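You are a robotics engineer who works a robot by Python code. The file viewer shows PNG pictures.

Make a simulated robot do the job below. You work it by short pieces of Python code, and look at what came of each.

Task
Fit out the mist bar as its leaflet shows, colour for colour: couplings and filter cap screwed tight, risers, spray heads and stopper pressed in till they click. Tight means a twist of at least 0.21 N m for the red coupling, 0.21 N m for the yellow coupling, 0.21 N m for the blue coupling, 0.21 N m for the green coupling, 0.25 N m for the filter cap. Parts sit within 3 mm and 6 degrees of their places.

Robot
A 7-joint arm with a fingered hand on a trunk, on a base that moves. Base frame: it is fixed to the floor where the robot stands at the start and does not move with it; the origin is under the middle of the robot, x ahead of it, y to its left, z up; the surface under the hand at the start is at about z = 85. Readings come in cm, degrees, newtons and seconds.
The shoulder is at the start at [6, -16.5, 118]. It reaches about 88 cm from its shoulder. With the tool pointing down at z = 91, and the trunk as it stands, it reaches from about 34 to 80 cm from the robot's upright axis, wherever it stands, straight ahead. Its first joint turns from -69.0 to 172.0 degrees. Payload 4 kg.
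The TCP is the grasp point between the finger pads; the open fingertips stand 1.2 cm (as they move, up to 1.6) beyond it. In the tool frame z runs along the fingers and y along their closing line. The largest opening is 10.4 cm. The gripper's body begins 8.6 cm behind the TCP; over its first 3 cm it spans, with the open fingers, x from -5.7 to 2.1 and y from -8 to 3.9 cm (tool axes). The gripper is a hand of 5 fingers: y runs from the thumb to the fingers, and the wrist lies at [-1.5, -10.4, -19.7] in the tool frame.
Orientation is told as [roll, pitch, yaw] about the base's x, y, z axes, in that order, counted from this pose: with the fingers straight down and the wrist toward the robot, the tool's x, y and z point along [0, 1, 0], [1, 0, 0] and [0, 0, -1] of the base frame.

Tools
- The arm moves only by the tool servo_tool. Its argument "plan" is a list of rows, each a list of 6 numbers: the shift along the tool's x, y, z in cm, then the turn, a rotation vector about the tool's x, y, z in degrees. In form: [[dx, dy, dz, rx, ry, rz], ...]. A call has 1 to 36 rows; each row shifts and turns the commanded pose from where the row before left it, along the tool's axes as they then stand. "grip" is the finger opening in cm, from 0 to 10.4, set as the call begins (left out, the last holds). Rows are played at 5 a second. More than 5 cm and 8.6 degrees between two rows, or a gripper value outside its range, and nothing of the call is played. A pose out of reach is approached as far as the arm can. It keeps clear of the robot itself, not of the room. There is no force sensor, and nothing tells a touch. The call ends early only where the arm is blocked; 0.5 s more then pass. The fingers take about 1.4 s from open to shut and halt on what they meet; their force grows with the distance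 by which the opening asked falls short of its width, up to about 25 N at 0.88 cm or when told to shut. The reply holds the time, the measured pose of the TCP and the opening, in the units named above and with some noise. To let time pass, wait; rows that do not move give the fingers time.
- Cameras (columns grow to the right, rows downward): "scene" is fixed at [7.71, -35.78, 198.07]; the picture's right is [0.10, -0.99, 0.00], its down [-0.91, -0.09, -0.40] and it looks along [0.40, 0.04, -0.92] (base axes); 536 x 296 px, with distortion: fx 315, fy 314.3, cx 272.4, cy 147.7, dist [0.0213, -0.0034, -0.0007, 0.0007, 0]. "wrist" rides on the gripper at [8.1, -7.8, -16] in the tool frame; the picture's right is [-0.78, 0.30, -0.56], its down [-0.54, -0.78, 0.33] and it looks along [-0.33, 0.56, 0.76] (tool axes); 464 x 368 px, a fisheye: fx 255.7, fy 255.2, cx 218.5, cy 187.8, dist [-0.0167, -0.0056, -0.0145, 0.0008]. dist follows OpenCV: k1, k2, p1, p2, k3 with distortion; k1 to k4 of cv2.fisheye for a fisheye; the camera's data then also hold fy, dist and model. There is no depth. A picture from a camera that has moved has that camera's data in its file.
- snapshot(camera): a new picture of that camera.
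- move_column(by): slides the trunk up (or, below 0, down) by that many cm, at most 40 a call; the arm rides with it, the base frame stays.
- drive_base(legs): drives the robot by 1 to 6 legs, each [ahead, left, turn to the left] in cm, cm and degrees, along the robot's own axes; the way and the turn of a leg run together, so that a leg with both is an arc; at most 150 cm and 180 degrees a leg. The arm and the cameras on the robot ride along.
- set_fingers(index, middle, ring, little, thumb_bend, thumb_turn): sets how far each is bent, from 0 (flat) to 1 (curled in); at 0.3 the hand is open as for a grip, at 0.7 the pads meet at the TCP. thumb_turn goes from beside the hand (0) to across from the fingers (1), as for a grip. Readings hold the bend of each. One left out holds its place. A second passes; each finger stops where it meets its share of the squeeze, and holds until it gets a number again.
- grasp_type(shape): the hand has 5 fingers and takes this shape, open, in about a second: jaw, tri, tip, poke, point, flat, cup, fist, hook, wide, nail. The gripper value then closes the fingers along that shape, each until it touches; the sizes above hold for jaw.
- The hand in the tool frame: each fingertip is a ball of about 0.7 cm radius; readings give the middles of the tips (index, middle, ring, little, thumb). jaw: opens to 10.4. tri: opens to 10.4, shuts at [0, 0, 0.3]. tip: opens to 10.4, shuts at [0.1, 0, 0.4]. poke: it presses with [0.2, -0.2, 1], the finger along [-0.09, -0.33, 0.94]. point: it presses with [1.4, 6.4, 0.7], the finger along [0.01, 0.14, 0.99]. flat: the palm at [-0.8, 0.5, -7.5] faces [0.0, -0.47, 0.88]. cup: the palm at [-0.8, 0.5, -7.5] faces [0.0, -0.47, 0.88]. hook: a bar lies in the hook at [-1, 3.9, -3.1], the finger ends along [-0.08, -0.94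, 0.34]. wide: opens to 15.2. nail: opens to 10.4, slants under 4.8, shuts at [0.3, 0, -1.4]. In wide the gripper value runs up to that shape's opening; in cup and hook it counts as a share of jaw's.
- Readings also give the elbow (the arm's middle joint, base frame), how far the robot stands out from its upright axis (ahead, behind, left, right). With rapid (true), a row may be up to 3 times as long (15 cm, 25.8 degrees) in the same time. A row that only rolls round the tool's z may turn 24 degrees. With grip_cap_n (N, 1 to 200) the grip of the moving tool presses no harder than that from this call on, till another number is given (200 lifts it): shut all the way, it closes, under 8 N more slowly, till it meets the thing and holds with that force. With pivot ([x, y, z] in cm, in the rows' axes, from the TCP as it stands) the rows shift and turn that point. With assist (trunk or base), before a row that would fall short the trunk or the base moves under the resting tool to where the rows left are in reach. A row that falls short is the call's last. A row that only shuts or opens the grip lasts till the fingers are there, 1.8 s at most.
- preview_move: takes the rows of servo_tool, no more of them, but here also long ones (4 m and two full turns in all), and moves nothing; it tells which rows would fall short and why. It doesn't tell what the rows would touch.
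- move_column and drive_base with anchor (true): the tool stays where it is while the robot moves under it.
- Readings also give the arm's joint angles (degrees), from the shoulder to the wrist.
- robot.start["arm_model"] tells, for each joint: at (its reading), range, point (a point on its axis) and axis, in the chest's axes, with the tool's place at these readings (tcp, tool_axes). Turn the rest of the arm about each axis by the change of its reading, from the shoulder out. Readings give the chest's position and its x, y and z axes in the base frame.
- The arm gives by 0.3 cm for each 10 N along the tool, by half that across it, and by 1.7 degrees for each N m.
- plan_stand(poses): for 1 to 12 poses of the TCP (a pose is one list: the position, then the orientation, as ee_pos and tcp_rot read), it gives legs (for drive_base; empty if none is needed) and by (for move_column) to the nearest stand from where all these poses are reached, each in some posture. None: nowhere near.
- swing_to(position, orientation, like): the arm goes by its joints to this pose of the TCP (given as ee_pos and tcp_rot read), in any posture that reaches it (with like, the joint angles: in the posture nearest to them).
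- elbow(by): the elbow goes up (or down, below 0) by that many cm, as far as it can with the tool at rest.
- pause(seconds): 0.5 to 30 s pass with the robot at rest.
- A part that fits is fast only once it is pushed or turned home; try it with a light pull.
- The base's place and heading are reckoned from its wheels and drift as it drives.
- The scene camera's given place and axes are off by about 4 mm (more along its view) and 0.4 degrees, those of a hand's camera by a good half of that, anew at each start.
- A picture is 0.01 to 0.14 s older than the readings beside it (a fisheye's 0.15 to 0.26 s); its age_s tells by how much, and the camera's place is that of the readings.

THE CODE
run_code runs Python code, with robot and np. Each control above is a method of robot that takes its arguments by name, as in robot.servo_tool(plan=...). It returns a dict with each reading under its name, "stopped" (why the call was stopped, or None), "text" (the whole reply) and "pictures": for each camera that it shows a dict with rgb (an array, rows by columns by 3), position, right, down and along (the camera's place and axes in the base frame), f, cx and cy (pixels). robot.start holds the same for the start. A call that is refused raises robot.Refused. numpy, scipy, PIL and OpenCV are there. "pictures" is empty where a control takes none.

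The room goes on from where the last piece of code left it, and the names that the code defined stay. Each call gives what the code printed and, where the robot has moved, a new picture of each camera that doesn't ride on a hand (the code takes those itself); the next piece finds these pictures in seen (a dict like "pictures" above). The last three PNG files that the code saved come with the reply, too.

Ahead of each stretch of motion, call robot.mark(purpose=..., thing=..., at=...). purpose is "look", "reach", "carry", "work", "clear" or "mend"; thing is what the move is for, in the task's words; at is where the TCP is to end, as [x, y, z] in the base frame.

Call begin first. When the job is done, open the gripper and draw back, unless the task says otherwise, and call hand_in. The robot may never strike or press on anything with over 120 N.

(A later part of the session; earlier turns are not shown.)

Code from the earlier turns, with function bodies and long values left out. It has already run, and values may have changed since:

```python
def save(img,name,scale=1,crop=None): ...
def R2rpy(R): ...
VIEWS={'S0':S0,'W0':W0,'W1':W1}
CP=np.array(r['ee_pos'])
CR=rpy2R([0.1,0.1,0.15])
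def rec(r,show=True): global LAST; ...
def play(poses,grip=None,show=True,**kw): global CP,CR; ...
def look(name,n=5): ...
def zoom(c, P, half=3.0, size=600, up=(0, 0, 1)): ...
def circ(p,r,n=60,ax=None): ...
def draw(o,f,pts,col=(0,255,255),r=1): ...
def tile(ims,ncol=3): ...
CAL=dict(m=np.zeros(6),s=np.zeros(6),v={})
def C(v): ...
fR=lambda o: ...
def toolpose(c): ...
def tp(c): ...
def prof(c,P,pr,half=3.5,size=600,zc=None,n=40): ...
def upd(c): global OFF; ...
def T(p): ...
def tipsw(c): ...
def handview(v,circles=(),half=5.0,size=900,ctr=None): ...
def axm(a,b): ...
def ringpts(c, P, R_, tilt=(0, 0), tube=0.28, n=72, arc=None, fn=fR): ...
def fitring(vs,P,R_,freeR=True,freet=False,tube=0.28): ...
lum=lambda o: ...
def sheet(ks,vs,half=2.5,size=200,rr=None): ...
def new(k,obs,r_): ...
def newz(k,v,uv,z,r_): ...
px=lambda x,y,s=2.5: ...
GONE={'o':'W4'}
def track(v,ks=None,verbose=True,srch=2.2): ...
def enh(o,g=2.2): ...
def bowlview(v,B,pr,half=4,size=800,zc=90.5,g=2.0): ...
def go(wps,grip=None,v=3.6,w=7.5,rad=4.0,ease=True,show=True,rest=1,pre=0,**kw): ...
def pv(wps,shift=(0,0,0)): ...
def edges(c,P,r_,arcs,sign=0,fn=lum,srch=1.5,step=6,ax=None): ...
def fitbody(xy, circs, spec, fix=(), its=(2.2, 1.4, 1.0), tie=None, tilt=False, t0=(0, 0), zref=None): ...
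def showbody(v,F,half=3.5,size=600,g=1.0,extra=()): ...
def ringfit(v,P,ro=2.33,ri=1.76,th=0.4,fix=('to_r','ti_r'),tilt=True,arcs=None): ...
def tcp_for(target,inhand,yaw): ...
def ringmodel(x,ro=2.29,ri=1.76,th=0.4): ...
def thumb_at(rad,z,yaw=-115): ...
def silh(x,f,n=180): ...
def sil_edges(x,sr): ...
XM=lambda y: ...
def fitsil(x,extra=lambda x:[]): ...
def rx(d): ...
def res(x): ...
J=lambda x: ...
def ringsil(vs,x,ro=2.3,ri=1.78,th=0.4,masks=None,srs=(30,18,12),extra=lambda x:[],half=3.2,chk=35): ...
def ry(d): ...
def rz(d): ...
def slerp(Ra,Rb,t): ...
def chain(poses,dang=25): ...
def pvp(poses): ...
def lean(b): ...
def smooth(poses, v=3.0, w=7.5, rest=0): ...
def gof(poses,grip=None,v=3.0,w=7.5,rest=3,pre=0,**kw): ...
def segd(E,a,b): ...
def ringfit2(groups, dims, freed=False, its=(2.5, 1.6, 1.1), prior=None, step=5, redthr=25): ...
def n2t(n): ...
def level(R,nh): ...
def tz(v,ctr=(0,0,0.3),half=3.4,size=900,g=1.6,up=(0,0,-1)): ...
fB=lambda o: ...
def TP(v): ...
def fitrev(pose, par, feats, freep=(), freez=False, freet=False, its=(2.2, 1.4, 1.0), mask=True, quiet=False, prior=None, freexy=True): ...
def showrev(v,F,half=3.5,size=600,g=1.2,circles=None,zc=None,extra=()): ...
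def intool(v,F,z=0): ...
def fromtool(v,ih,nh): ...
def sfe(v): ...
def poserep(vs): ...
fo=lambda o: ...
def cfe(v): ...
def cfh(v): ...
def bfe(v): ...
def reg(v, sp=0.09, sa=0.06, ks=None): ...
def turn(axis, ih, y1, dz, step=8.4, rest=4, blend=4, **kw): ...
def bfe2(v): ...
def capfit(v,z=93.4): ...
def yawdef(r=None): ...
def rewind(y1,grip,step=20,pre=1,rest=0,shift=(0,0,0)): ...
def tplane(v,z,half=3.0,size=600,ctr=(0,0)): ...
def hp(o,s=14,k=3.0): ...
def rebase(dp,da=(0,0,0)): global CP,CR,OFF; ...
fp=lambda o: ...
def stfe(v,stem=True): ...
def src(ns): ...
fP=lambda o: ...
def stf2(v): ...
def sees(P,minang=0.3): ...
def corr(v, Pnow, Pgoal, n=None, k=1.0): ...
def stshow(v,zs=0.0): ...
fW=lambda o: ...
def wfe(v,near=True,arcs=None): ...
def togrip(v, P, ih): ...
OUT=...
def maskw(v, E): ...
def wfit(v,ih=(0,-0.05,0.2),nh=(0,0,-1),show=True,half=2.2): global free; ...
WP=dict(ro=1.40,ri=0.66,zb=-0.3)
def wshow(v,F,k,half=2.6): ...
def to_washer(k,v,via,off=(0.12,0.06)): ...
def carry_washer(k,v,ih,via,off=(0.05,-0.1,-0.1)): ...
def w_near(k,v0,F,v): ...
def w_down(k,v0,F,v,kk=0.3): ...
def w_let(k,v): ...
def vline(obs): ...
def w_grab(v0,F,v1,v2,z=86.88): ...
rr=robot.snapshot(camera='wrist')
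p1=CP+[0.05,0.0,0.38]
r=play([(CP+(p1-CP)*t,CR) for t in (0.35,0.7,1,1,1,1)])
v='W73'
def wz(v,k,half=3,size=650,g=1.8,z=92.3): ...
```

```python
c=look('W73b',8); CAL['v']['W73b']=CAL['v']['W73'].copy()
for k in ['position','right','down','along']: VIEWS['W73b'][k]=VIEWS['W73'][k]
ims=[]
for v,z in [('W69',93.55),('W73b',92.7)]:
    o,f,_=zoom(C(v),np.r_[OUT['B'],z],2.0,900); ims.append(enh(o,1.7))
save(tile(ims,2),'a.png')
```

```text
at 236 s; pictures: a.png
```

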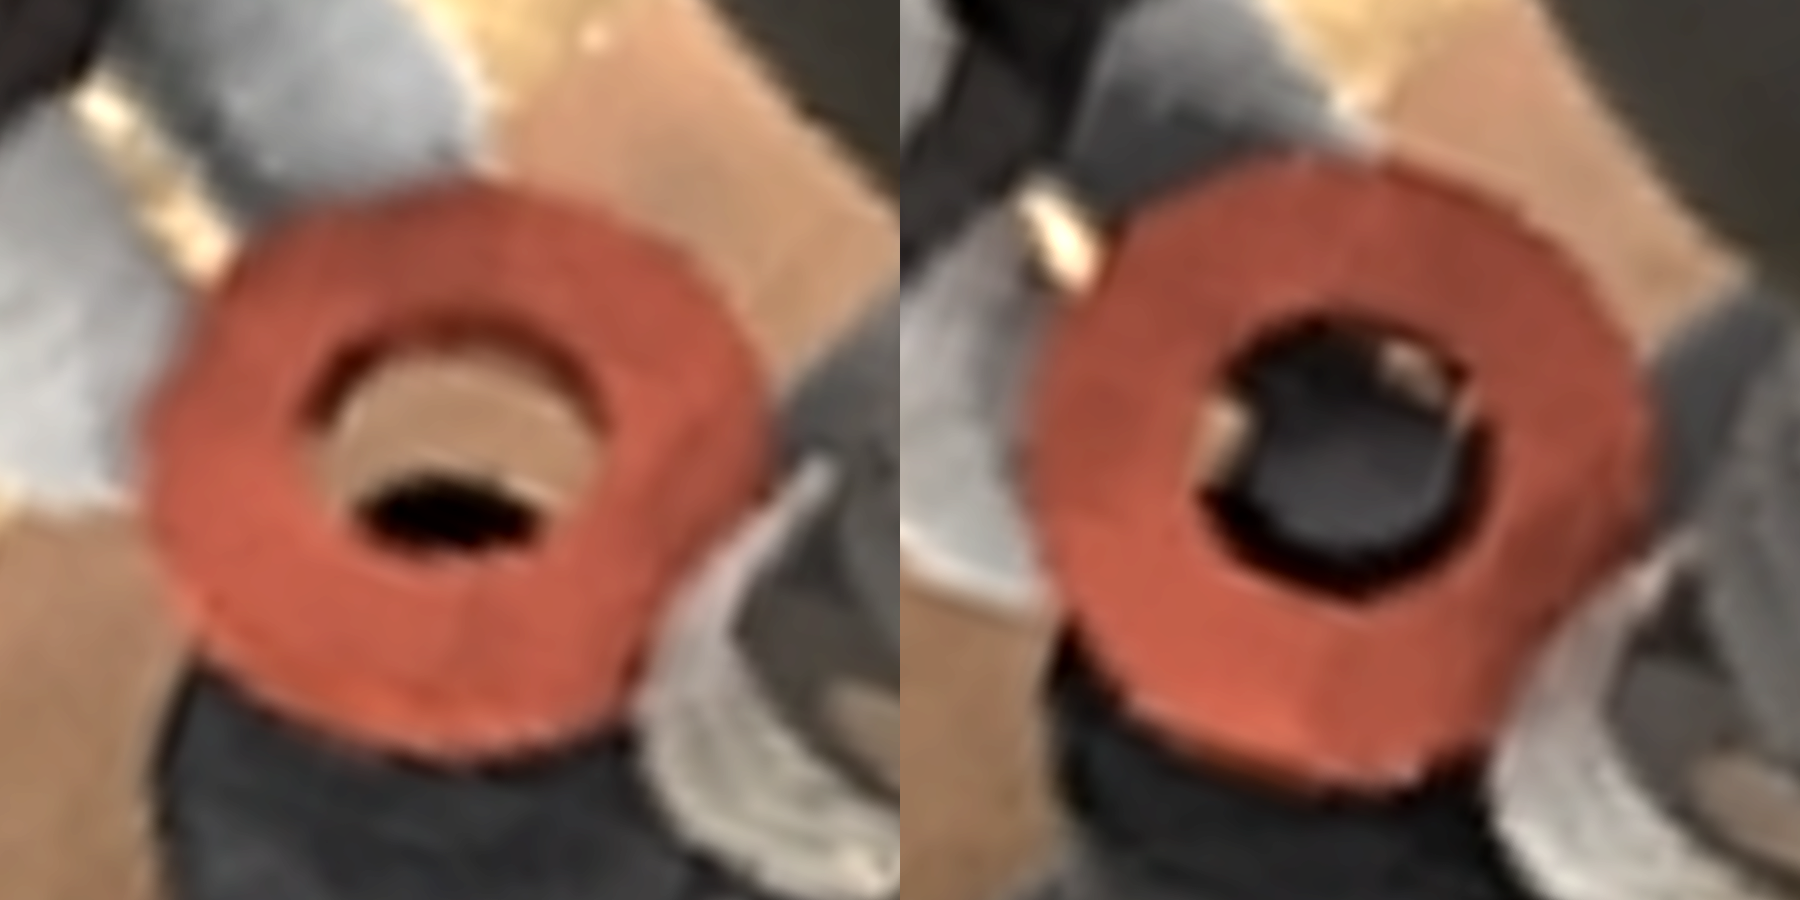

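```python
v='W73'; c=C(v); far=np.r_[OUT['B'],0]-c['position']*[1,1,0]; far/=np.linalg.norm(far)
n=np.array([0,0,1])*np.cos(np.radians(17))-far*np.sin(np.radians(17))
Pn=np.r_[OUT['B'],92.7]-far*0.05
p1,R1=corr(v,Pn,np.r_[OUT['B'],92.7]+far*0.05,n,0.6)
print(p1-CP,R2rpy(R1))
ps=[(CP+(p1-CP)*t,slerp(CR,R1,t)) for t in (0.2,0.5,0.8,1,1,1,1)]
r=play(ps)
v='W74'; c=look(v,4); track(v,srch=3); reg(v); poserep([v]); print(r['fingertips'])
save(tile([wz(v,'B',2.0,900,1.7,92.7) for v in ['W73b','W74']],2),'a.png')
```

```text
[ 0.0042249  -0.01071646 -0.01136054] [  7.34810105   7.09379225 -22.24391082]
t 237.3 pos [40.42, -51.45, 92.38] rot [7.5, 6.7, -22.0] w 2.18 stopped None | meas-cmd [-0.03 -0.19  0.  ] [-0.01 -0.42  0.23]
W74 dR(0.9) dY(0.6) dB(0.6) dG(0.5) sc4(0.6)
W74 true-cmd [ 0.11 -0.15 -0.13] [ 0.02 -0.31  0.22] | read-cmd [-0.03 -0.19  0.  ]
[[0.82, 1.61, 0.29], [-0.91, 1.52, 0.26], [-2.5, -0.63, -6.09], [-3.73, -0.74, -6.56], [0.06, -1.77, 0.2]]
at 237 s; pictures: scene, a.png
```

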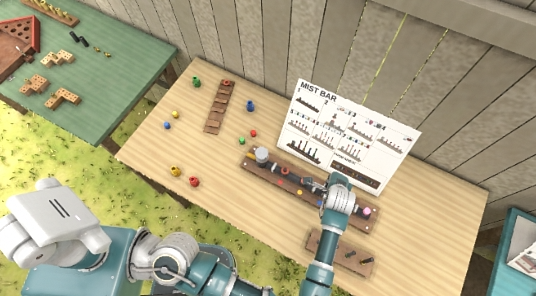

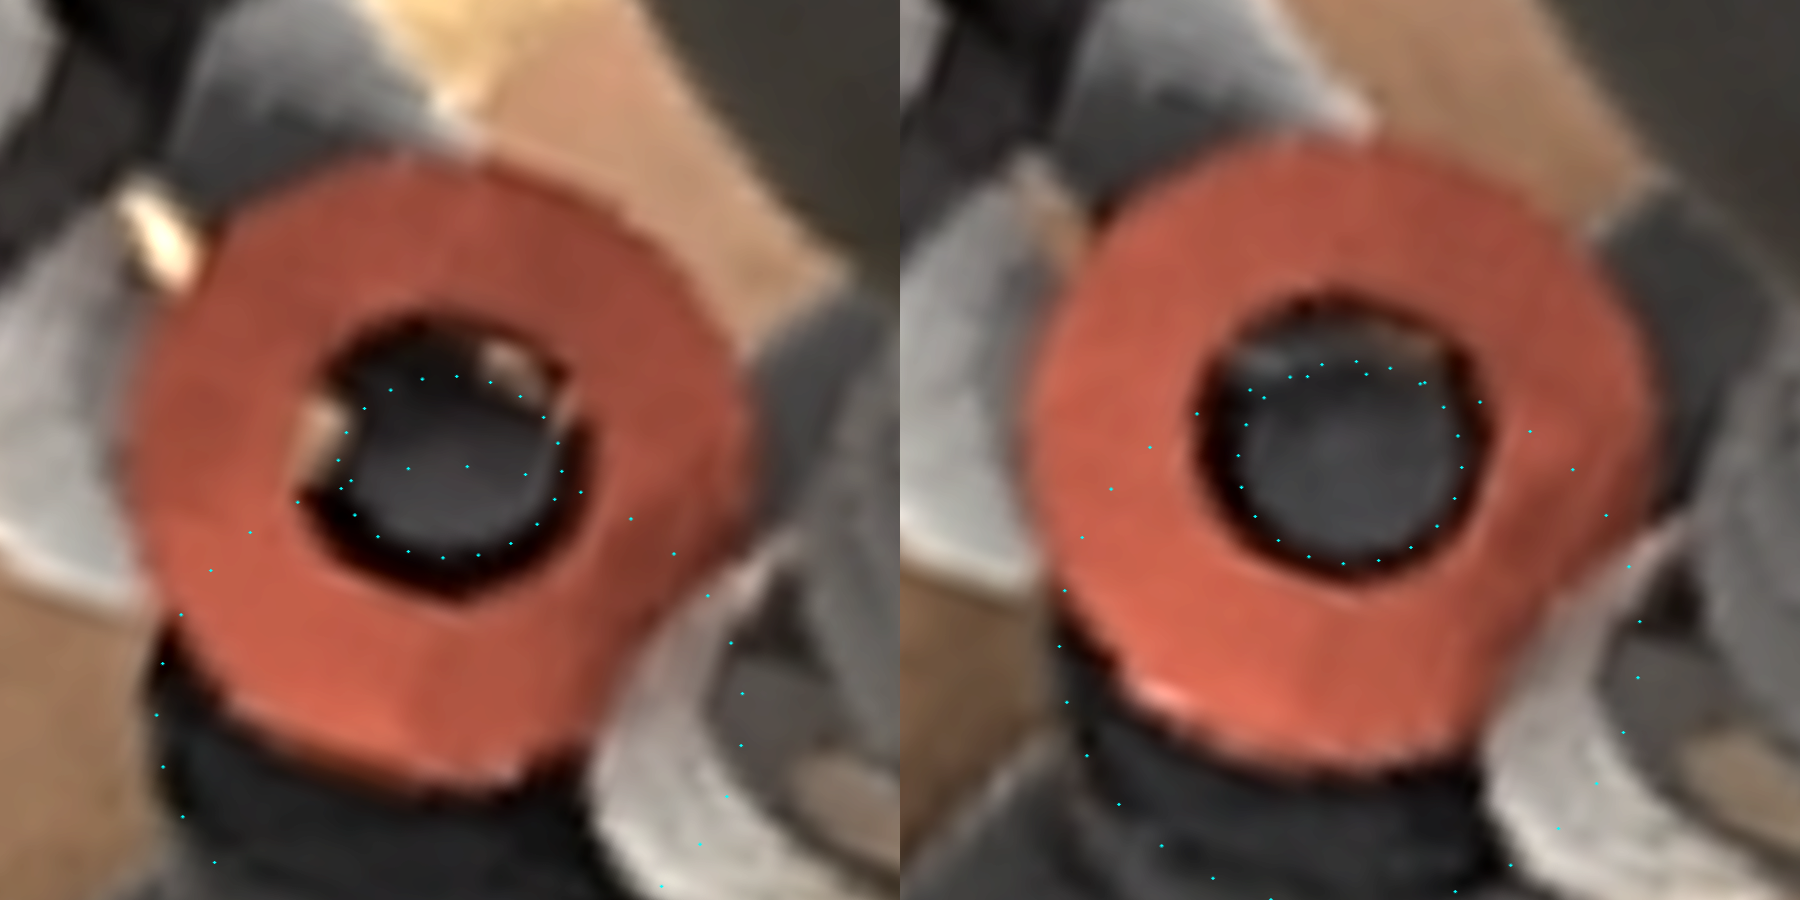

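```python
p1=CP+[0.0,-0.04,-0.6]
r=play([(CP+(p1-CP)*t,CR) for t in (0.3,0.65,1,1,1,1)])
v='W75'; c=look(v,4); track(v,srch=3); reg(v); poserep([v]); print(r['fingertips'])
save(tile([wz(v,'B',2.0,900,1.7,92.5) for v in ['W74','W75']],2),'a.png')
```

```text
t 238.6 pos [40.6, -51.4, 91.99] rot [7.4, 6.5, -22.0] w 2.20 stopped None | meas-cmd [ 0.15 -0.1   0.21] [-0.18 -0.57  0.24]
W75 dR(0.7) dY(1.1) dB(1.1) dG(1.4)
W75 true-cmd [ 0.19 -0.14  0.15] [-0.13 -0.69  0.21] | read-cmd [ 0.15 -0.1   0.21]
[[0.82, 1.61, 0.29], [-0.9, 1.38, 0.23], [-2.5, -0.63, -6.09], [-3.73, -0.74, -6.56], [0.06, -1.77, 0.2]]
at 241 s; pictures: scene, a.png
```

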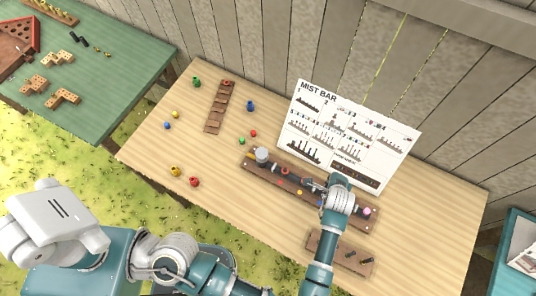

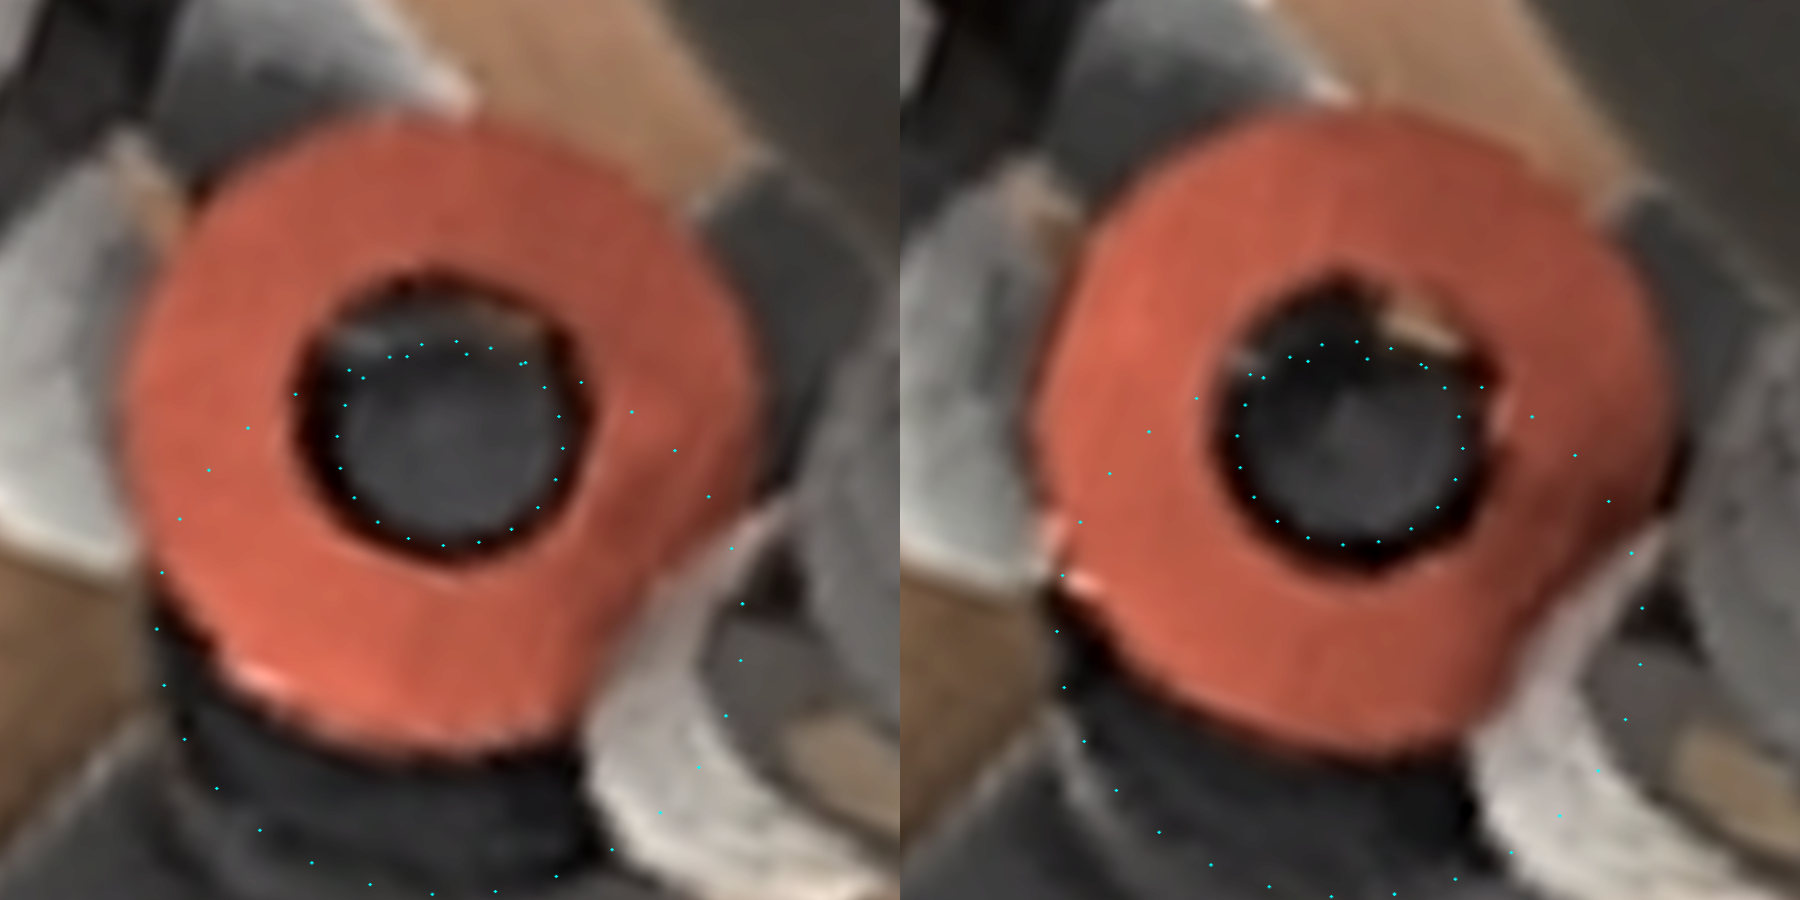

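```python
for v in ['W55','W56','W63','W64','W69','W70','W72','W73','W74','W75']:
    k='R' if v<'W58' else 'Y' if v<'W66' else 'B'
    p,R=TP(v); P=p+VIEWS[v]['tips'][[0,1,4]]@R.T
    print(v,np.round(p-np.r_[OUT[k],0],2),[(round(float(np.hypot(*(q[:2]-OUT[k]))),2),round(float(q[2]),2)) for q in P])
ims=[]
for v in ['W45','W46','W22','W24','W19','W41','W54','W62']:
    o,f,_=zoom(C(v),np.r_[OUT['B'],92.0],1.5,450); o=enh(o,2.2)
    for z,r_ in[(92.58,0.5),(92.1,0.6)]: draw(o,f,circ(np.r_[OUT['B'],z],r_,16))
    ims.append(o)
save(tile(ims,4),'a.png')
save(tile([tz(v,half=2.6,size=650,g=1.8)[0] for v in ['W73b','W74','W75']],3),'b.png')
```

```text
W55 [-5.000e-02  1.400e-01  9.346e+01] [(1.85, 93.02), (1.79, 93.08), (2.09, 93.09)]
W56 [ 0.11  0.17 92.14] [(2.01, 91.71), (1.89, 91.8), (1.95, 91.73)]
W63 [-0.11  0.15 93.33] [(1.9, 93.03), (1.97, 93.03), (2.03, 93.04)]
W64 [-0.25  0.22 91.64] [(1.81, 91.31), (1.72, 91.32), (2.12, 91.23)]
W69 [-1.800e-01 -2.000e-02  9.385e+01] [(1.87, 93.41), (1.83, 93.64), (2.12, 93.58)]
W70 [-6.000e-02  6.000e-02  9.169e+01] [(1.75, 91.42), (1.8, 91.5), (1.65, 91.46)]
W72 [-0.19 -0.13 91.75] [(1.62, 91.47), (1.78, 91.5), (1.7, 91.53)]
W73 [-0.15 -0.12 92.21] [(1.65, 91.93), (1.79, 91.96), (1.86, 92.0)]
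W74 [-1.000e-01 -9.000e-02  9.225e+01] [(1.68, 91.88), (1.72, 91.7), (1.84, 92.27)]
W75 [-3.000e-02 -1.100e-01  9.193e+01] [(1.76, 91.57), (1.67, 91.43), (1.76, 91.94)]
at 241 s; pictures: a.png, b.png
```

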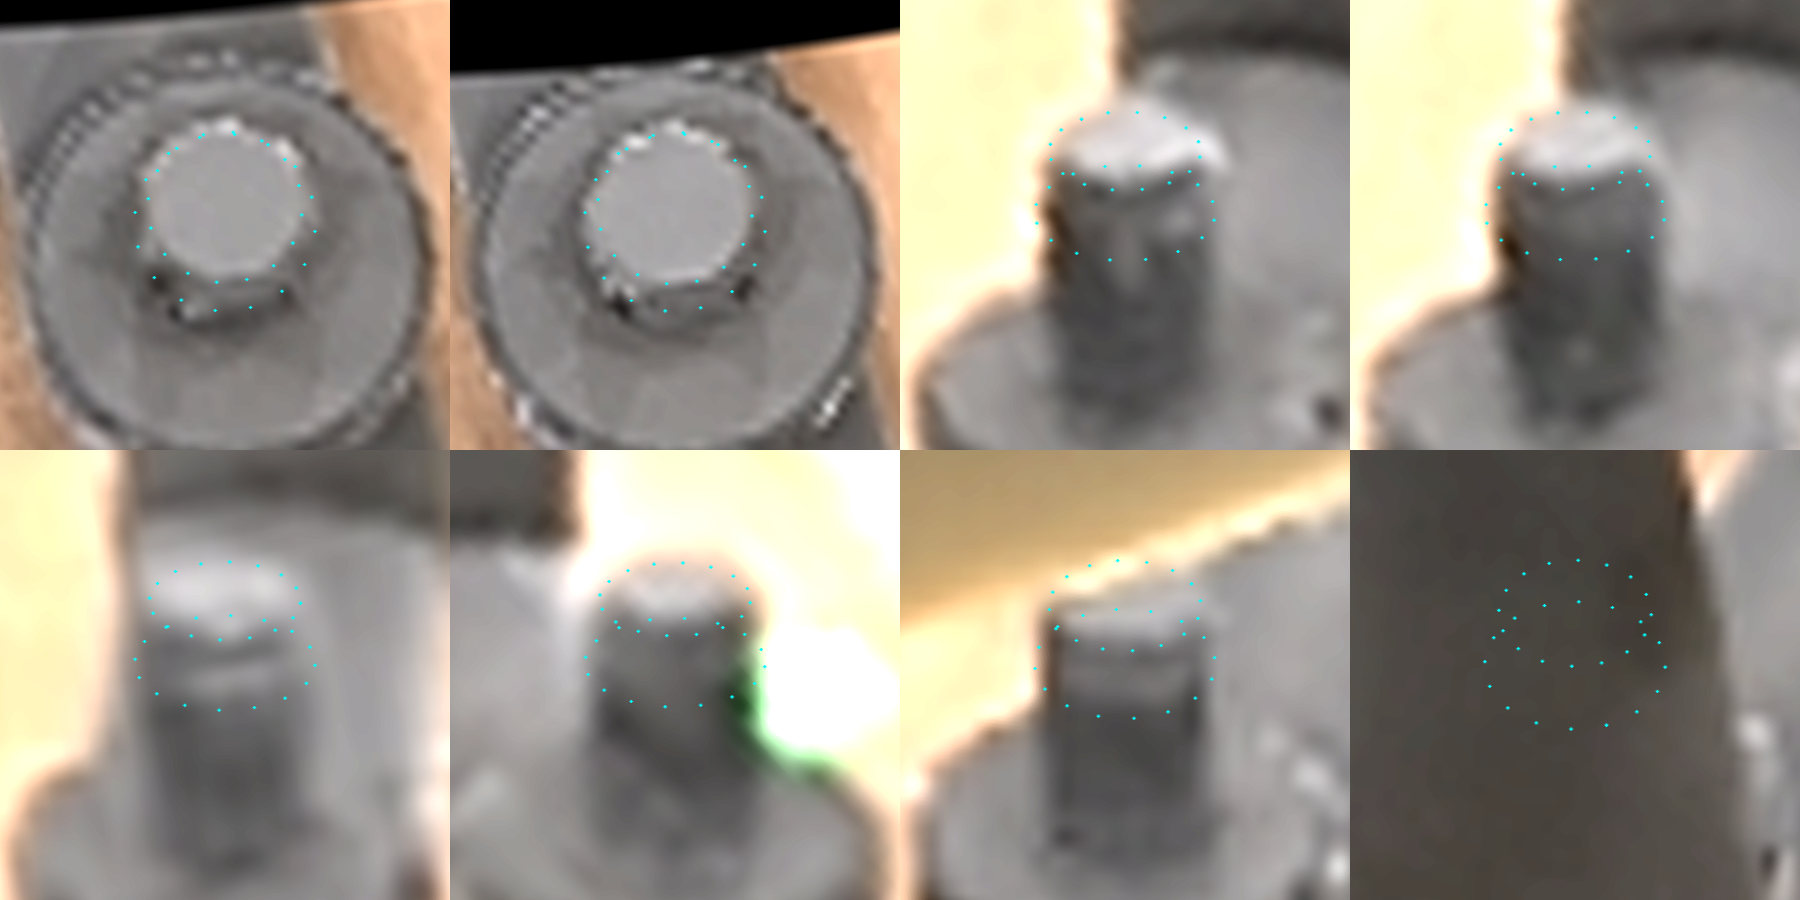

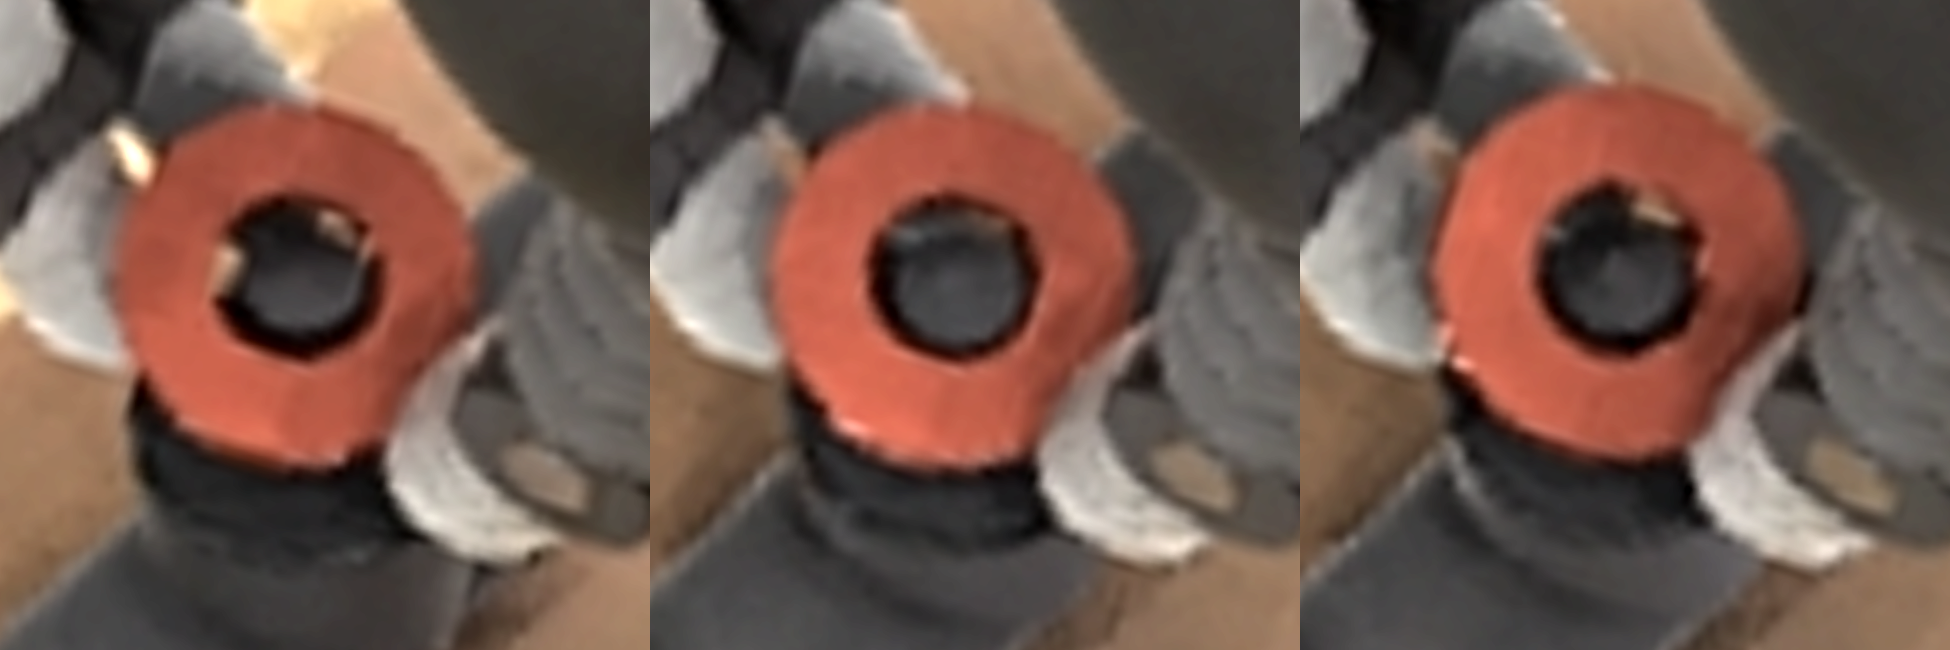

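```python
r=play([(CP.copy(),CR)],grip=3.1)
v='W76'; c=look(v,3); track(v,srch=3); reg(v); poserep([v]); print(r['fingertips'])
save(tile([wz(v,'B',3.0,900,1.7,91.8) for v in ['W75','W76']],2),'a.png')
```

```text
t 244.4 pos [40.46, -51.51, 91.82] rot [7.5, 6.7, -22.1] w 2.93 stopped None | meas-cmd [ 0.01 -0.21  0.04] [-0.01 -0.42  0.13]
W76 dR(0.4) dY(0.5) dB(0.4) dG(0.5) sc4(0.3)
W76 true-cmd [ 0.17 -0.13 -0.14] [ 0.07 -0.33  0.18] | read-cmd [ 0.01 -0.21  0.04]
[[0.98, 2.24, 0.36], [-0.87, 2.32, 0.45], [-2.51, -0.71, -5.53], [-3.64, -0.85, -6.21], [0.03, -2.32, 0.28]]
at 244 s; pictures: scene, a.png
```

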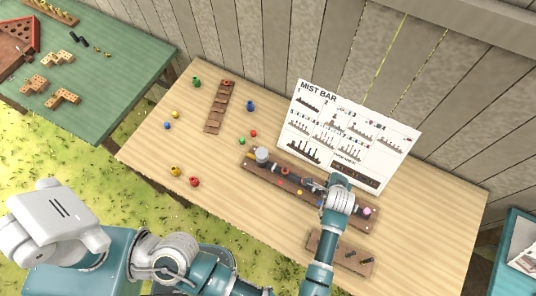

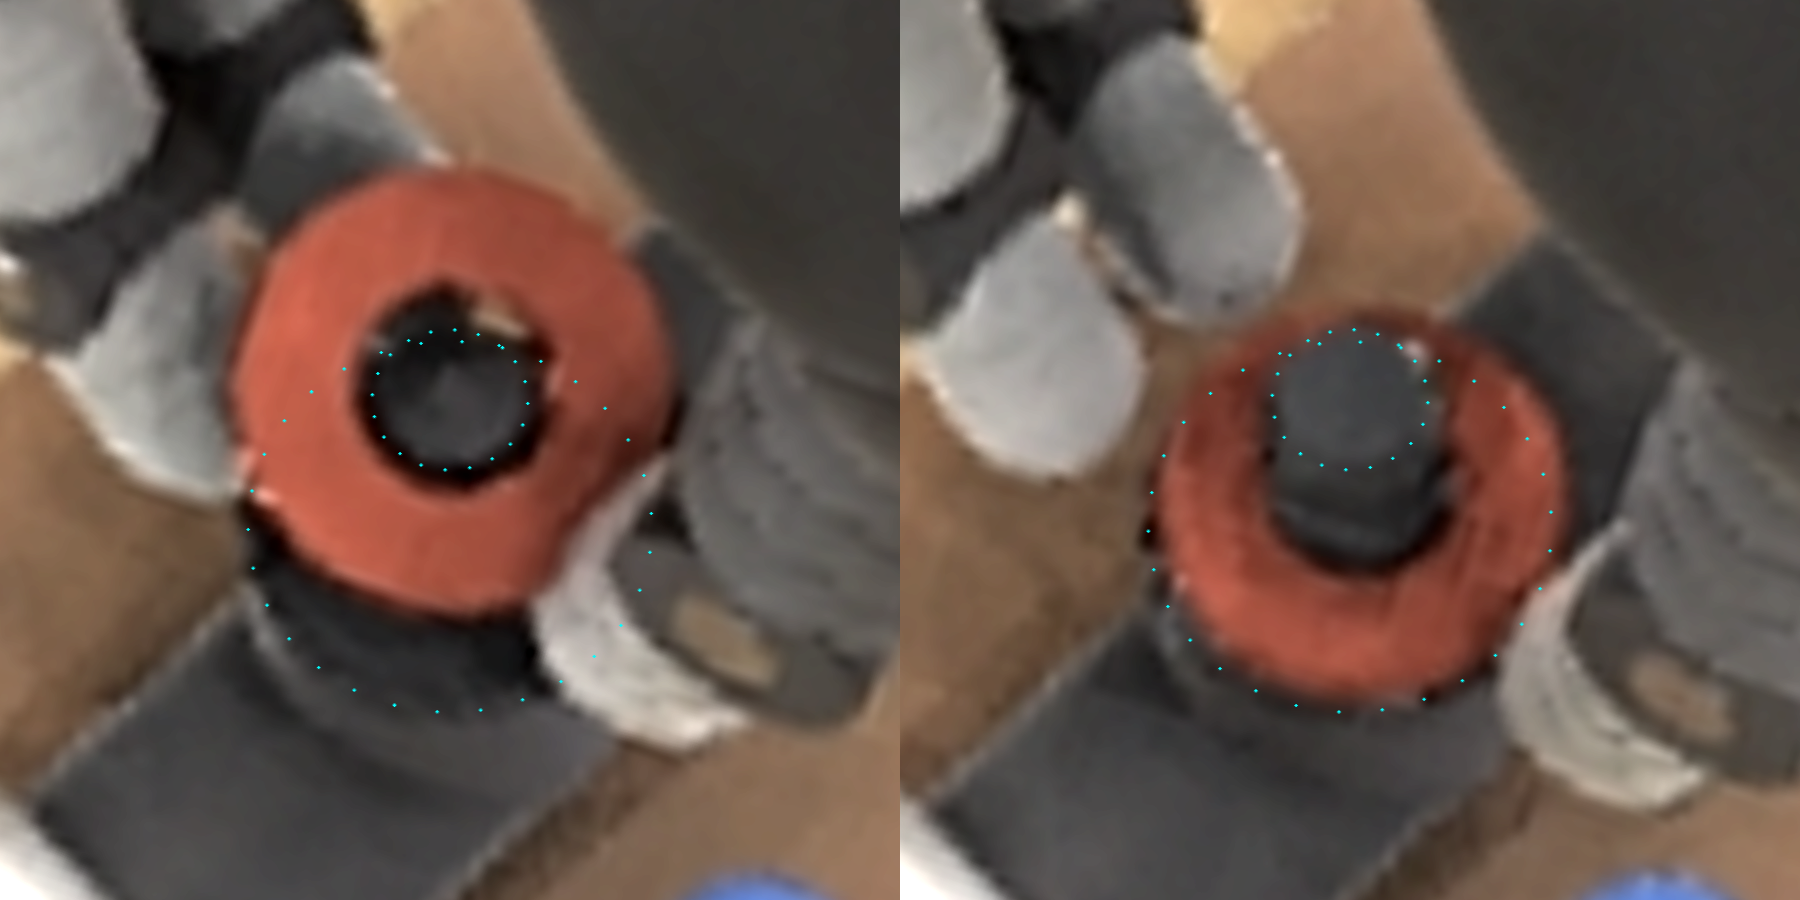

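```python
F=to_washer('w4','W77',[99.5,((58,-27.5,102),-16)]); print(tp(VIEWS['W77']))
```

```text
t 249.7 pos [85.27, -8.27, 88.47] rot [0.0, 0.0, -7.5] w 2.93 stopped None | meas-cmd [-0.08  0.05 -0.13] [0.   0.   0.24]
W77 w4(0.6)
W77 true-cmd [ 0.11  0.04 -0.27] [-0.05  0.04  0.14] | read-cmd [-0.08  0.05 -0.13]
pose [85.343 -8.41  86.751] [0. 0.] sd [0.01 0.01 0.   0.   0.  ] {} e 0.42 n 129
(array([-0.145466  , -0.10341859,  1.58203122]), array([-9.84376743e-04, -5.32824728e-04, -9.99999374e-01])) [[0.98, 2.24, 0.36], [-0.87, 2.32, 0.45], [-2.51, -0.71, -5.53], [-3.54, -0.82, -6.18], [0.03, -2.32, 0.28]] [87.8, 16.5, -108.2, 41.9, -103.5, 46.2, -134.8]
tool by camera [85.5  -8.3  88.36] [-0.06  0.02 -7.6 ] | minus cmd [ 0.15  0.03 -0.24] [-0.06  0.03  0.14]
at 250 s; pictures: scene, a.png
```

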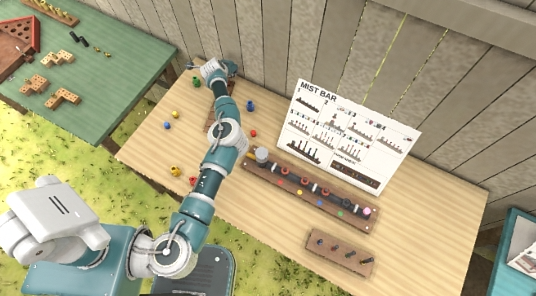

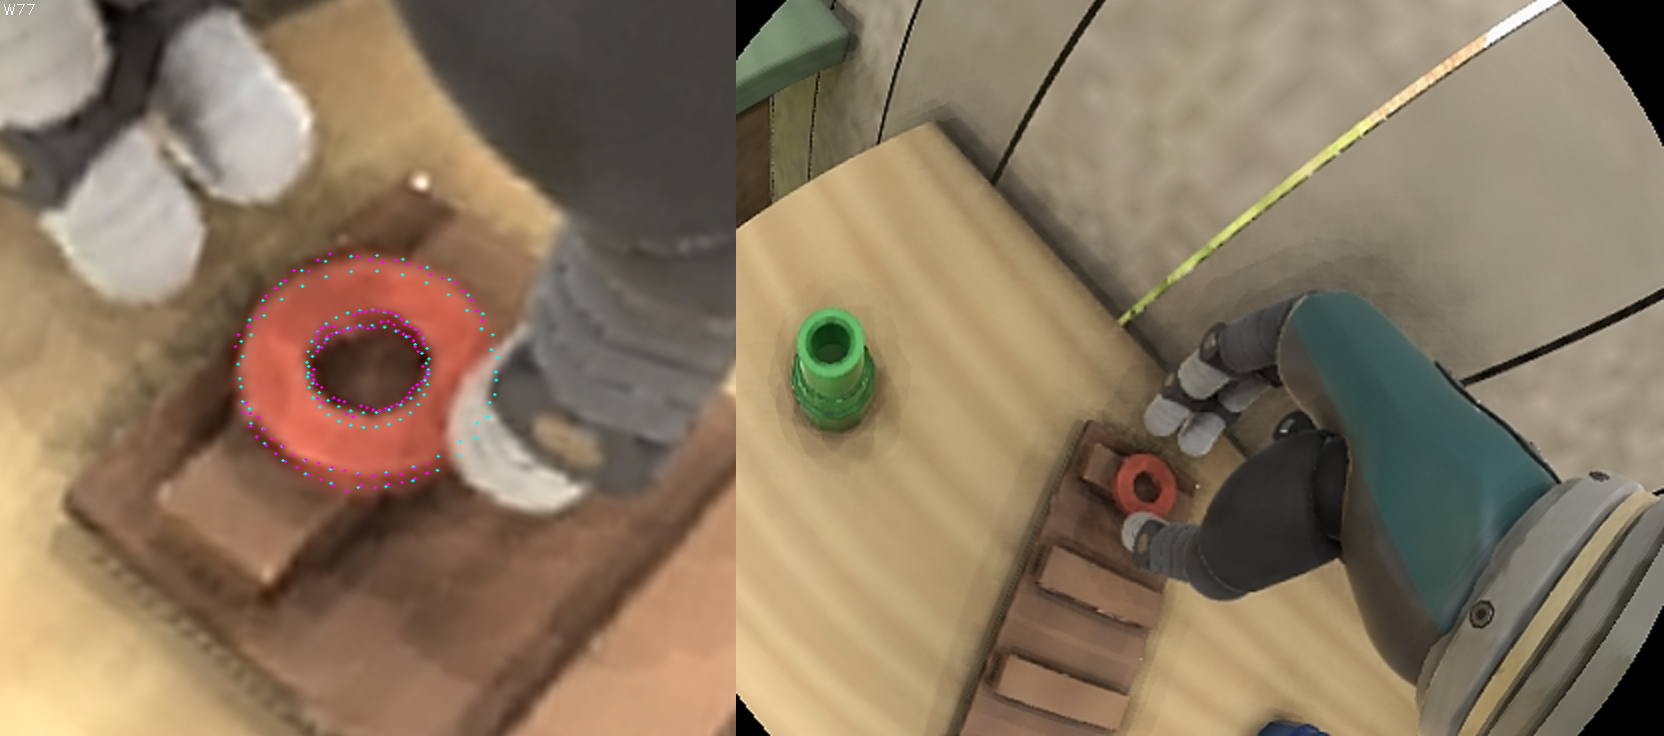

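```python
def w_grab(v0,F,v1,v2,z=86.98,k=0.65):
    p1=togrip(v0,F['pose'][:3],(0.0,0.05,0.19)); p1=CP+(p1-CP)*k; p1[2]=z
    r=gof([(p1+[0,0,0.7],CR),(p1,CR)],v=0.8,rest=2)
    c=look(v1,3); print(tp(c)); zz=(LAST['ee_pos'][2]+toolpose(c)[0][2])/2
    F=fitrev(fromtool(v1,(0,0,zz-86.75),(0,0,-1))*[1,1,1,0,0],WP,wfe(v1)); ih=intool(v1,F,0)[0]; print(zz,ih)
    ims=[tz(v,half=3,size=600)[0] for v in ['W52',v1]]
    if abs(zz-86.98)<0.1 and np.abs(ih[:2]).max()<0.2:
        r=play([(CP.copy(),CR)],grip=0,grip_cap_n=4)
        c=look(v2,3); F=wfit(v2); print(intool(v2,F,0), r['fingertips']); ims.append(tz(v2,half=3,size=600)[0])
    save(tile(ims,3),'a.png'); return F
F=w_grab('W77',F,'W78','W79')
```

```text
t 251.0 pos [85.32, -8.55, 86.77] rot [0.0, 0.0, -7.5] w 2.93 stopped None | meas-cmd [ 0.08 -0.15 -0.21] [0.   0.   0.24]
tool by camera [85.31 -8.43 86.82] [-0.06 -0.02 -7.45] | minus cmd [ 0.07 -0.03 -0.16] [-0.06 -0.01  0.29]
pose [85.374 -8.373 86.775] [-0. -0.] sd [0.01 0.01 0.   0.   0.  ] {} e 0.39 n 128
86.79519415387279 [0.06476921 0.06016437 0.04514805]
at 251 s; pictures: scene, a.png
```

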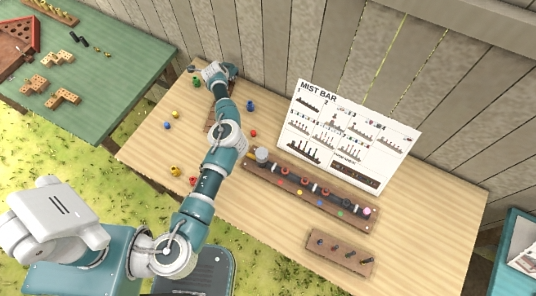

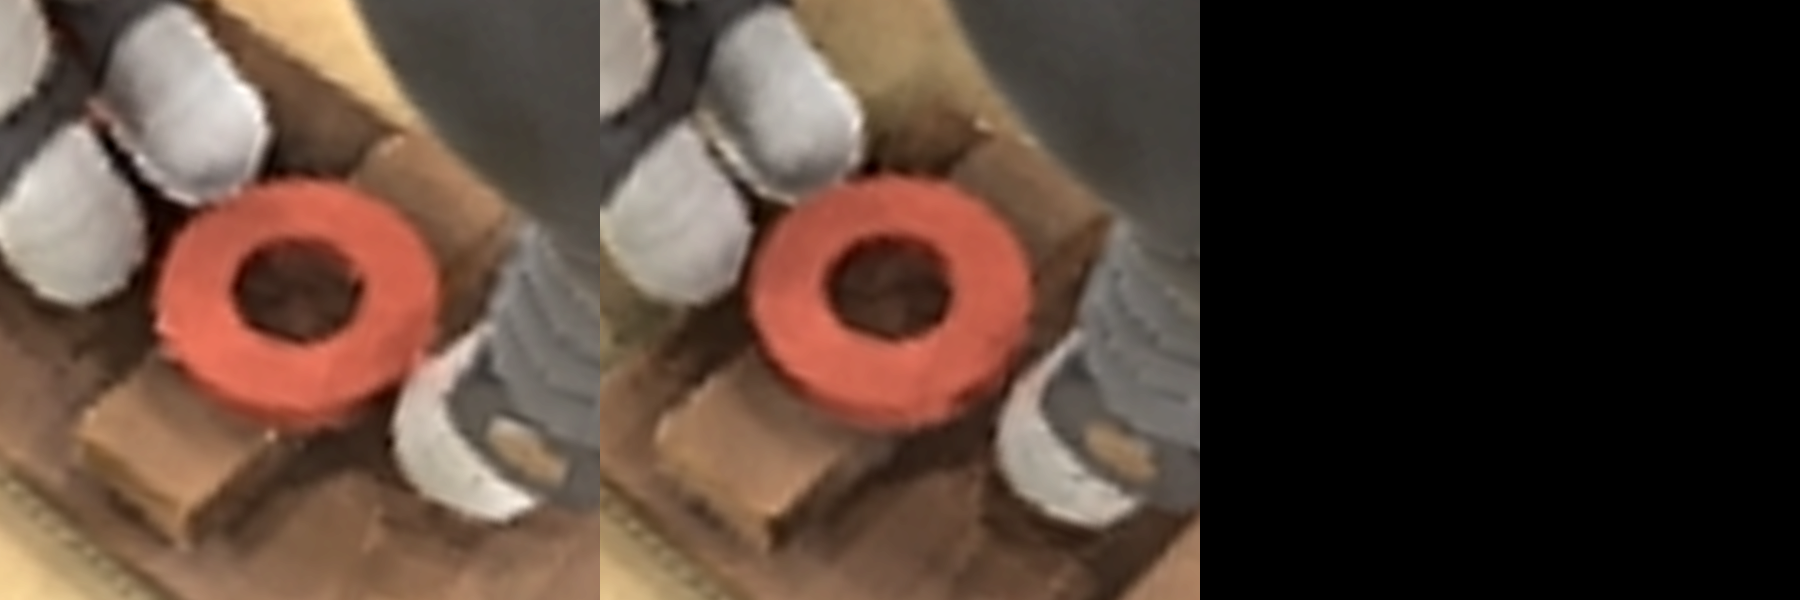

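```python
r=play([(CP+[0,0.04,0.2],CR)])
c=look('W78b',2); print(tp(c))
r=play([(CP.copy(),CR)],grip=0,grip_cap_n=4)
c=look('W79',3); print(tp(c)); F=wfit('W79'); print(intool('W79',F,0), r['fingertips'])
save(tile([tz(v,half=3,size=600)[0] for v in ['W61','W78b','W79']],3),'a.png')
```

```text
t 251.6 pos [85.21, -8.39, 87.16] rot [-0.1, 0.0, -7.5] w 2.93 stopped None | meas-cmd [-0.03 -0.03 -0.02] [-0.1   0.01  0.24]
tool by camera [85.28 -8.44 87.11] [-0.03 -0.   -7.5 ] | minus cmd [ 0.04 -0.07 -0.07] [-0.03  0.    0.24]
t 252.7 pos [85.21, -8.39, 87.14] rot [0.0, 0.0, -7.5] w 2.03 stopped None | meas-cmd [-0.03 -0.03 -0.04] [0.   0.   0.24]
tool by camera [85.27 -8.43 87.1 ] [-0.02  0.02 -7.5 ] | minus cmd [ 0.03 -0.07 -0.08] [-0.02  0.02  0.24]
pose [85.409 -8.306 86.901] [-1.5  3.6] sd [0.01 0.01 0.   1.12 1.48] {} e 0.31 n 78
(array([0.1458171 , 0.12091797, 0.19988634]), array([ 0.03399135,  0.05839589, -0.99771464])) [[1.06, 1.78, 0.38], [-0.91, 1.74, 0.4], [-2.5, -0.67, -6.08], [-3.64, -0.83, -6.62], [0.03, -1.87, 0.29]]
at 253 s; pictures: scene, a.png
```

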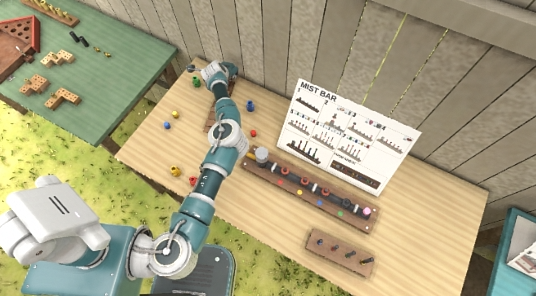

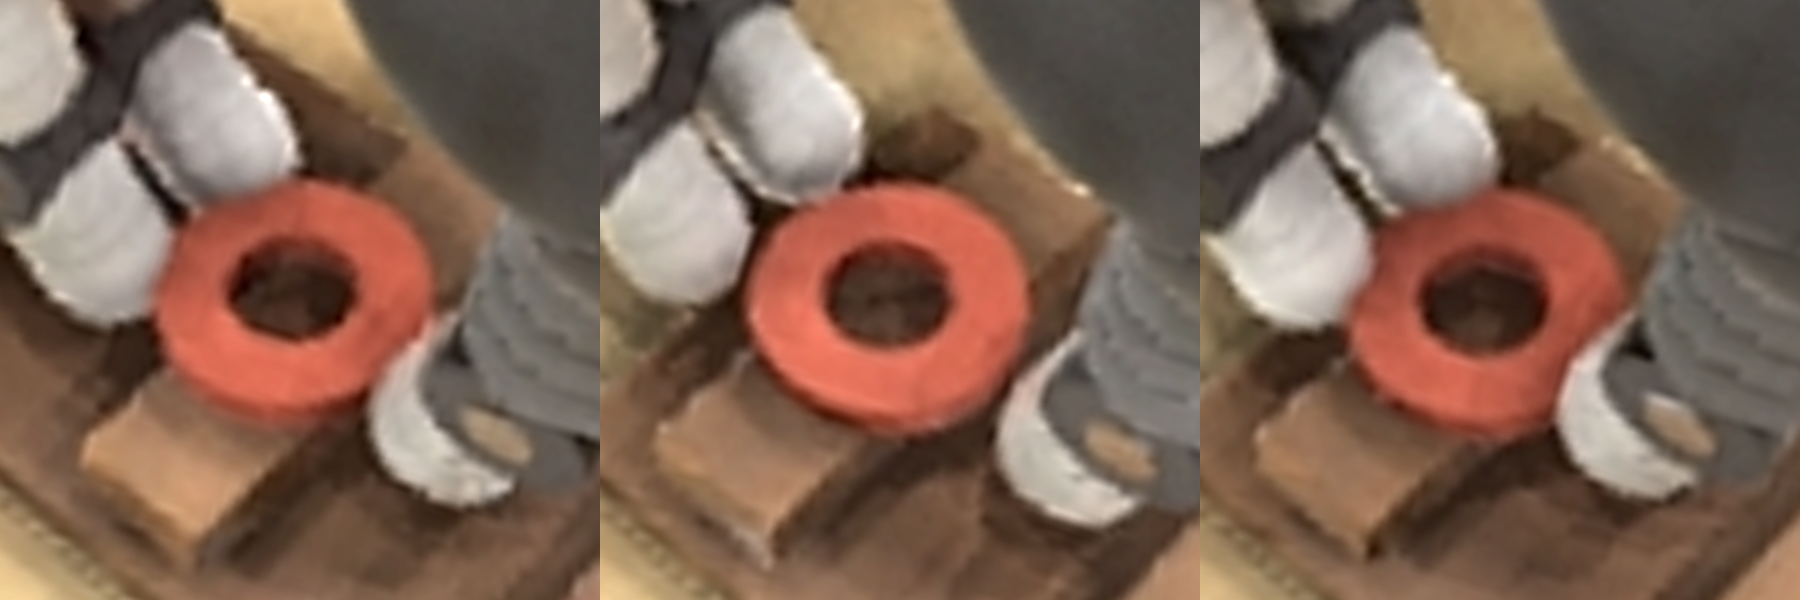

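```python
GONE['w4']='W78'
robot.mark(purpose='carry',thing='washer',at=[float(OUT['G'][0]),float(OUT['G'][1]),91.6])
r=play([(CP+[-0.03,0,0.35],CR),(CP+[-0.05,0,0.8],CR),(CP+[-0.05,0,0.8],CR),(CP+[-0.05,0,0.8],CR)])
c=look('W80',3); F=wfit('W80',(0.05,0.2,0.37)); print(intool('W80',F,0), r['fingertips'])
save(tile([tz(v,half=3,size=600)[0] for v in ['W54','W79','W80']],3),'a.png')
```

```text
t 253.8 pos [85.07, -8.42, 87.97] rot [0.0, 0.0, -7.5] w 1.83 stopped None | meas-cmd [-0.12 -0.06 -0.01] [0.   0.   0.24]
pose [85.338 -8.268 87.506] [0.4 3. ] sd [0.01 0.01 0.   1.16 1.6 ] {} e 0.43 n 76
(array([0.08166707, 0.10372445, 0.37006086]), array([-3.91805301e-04,  5.13288787e-02, -9.98681727e-01])) [[0.82, 1.82, 0.46], [-0.93, 1.76, 0.4], [-2.48, -0.67, -6.11], [-3.7, -0.66, -6.73], [0.03, -1.87, 0.29]]
at 254 s; pictures: scene, a.png
```

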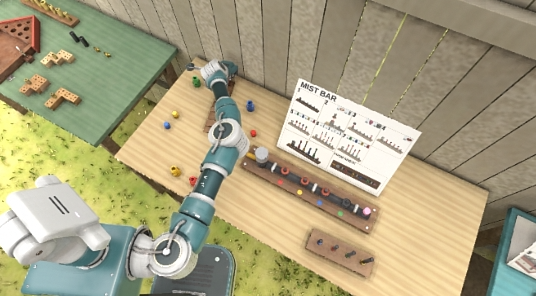

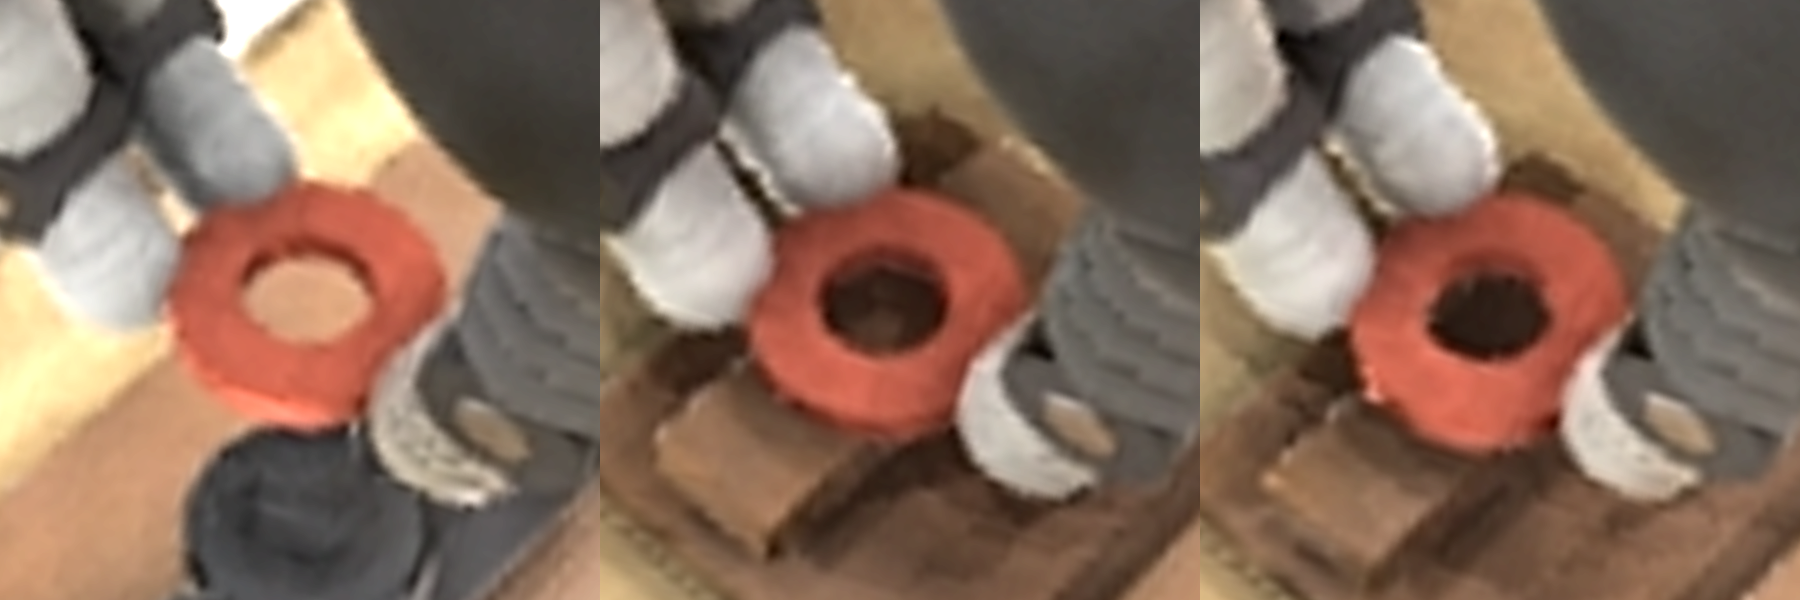

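```python
robot.mark(purpose='mend',thing='washer',at=[85.3,-8.4,86.93])
r=play([(CP+[0.04,0,-0.35],CR),(CP+[0.06,0,-0.62],CR)])
p1=CP+[0.03,0.03,-0.37]
r=play([(CP.copy(),CR),(CP.copy(),CR),(CP+(p1-CP)*0.5,CR),(p1,CR),(p1,CR)],grip=3.1)
v1='W81'; c=look(v1,3); print(tp(c)); zz=(LAST['ee_pos'][2]+toolpose(c)[0][2])/2
F=fitrev(fromtool(v1,(0,0,zz-86.75),(0,0,-1))*[1,1,1,0,0],WP,wfe(v1)); ih=intool(v1,F,0)[0]; print(zz,ih)
save(tile([tz(v,half=3,size=600)[0] for v in ['W52',v1]],2),'a.png')
```

```text
t 254.4 pos [85.24, -8.44, 87.27] rot [0.0, 0.0, -7.5] w 1.83 stopped None | meas-cmd [-0.01 -0.08 -0.09] [0.   0.   0.24]
t 256.4 pos [85.38, -8.3, 87.06] rot [0.0, 0.0, -7.5] w 2.87 stopped None | meas-cmd [0.1  0.03 0.07] [0.   0.   0.24]
tool by camera [85.49 -8.24 86.91] [-0.05 -0.03 -7.46] | minus cmd [ 0.21  0.09 -0.08] [-0.06 -0.02  0.28]
pose [85.523 -8.24  86.676] [-0. -0.] sd [0.01 0.01 0.   0.   0.  ] {} e 0.39 n 134
86.98565821598964 [0.00499362 0.03422372 0.23567071]
at 256 s; pictures: scene, a.png
```

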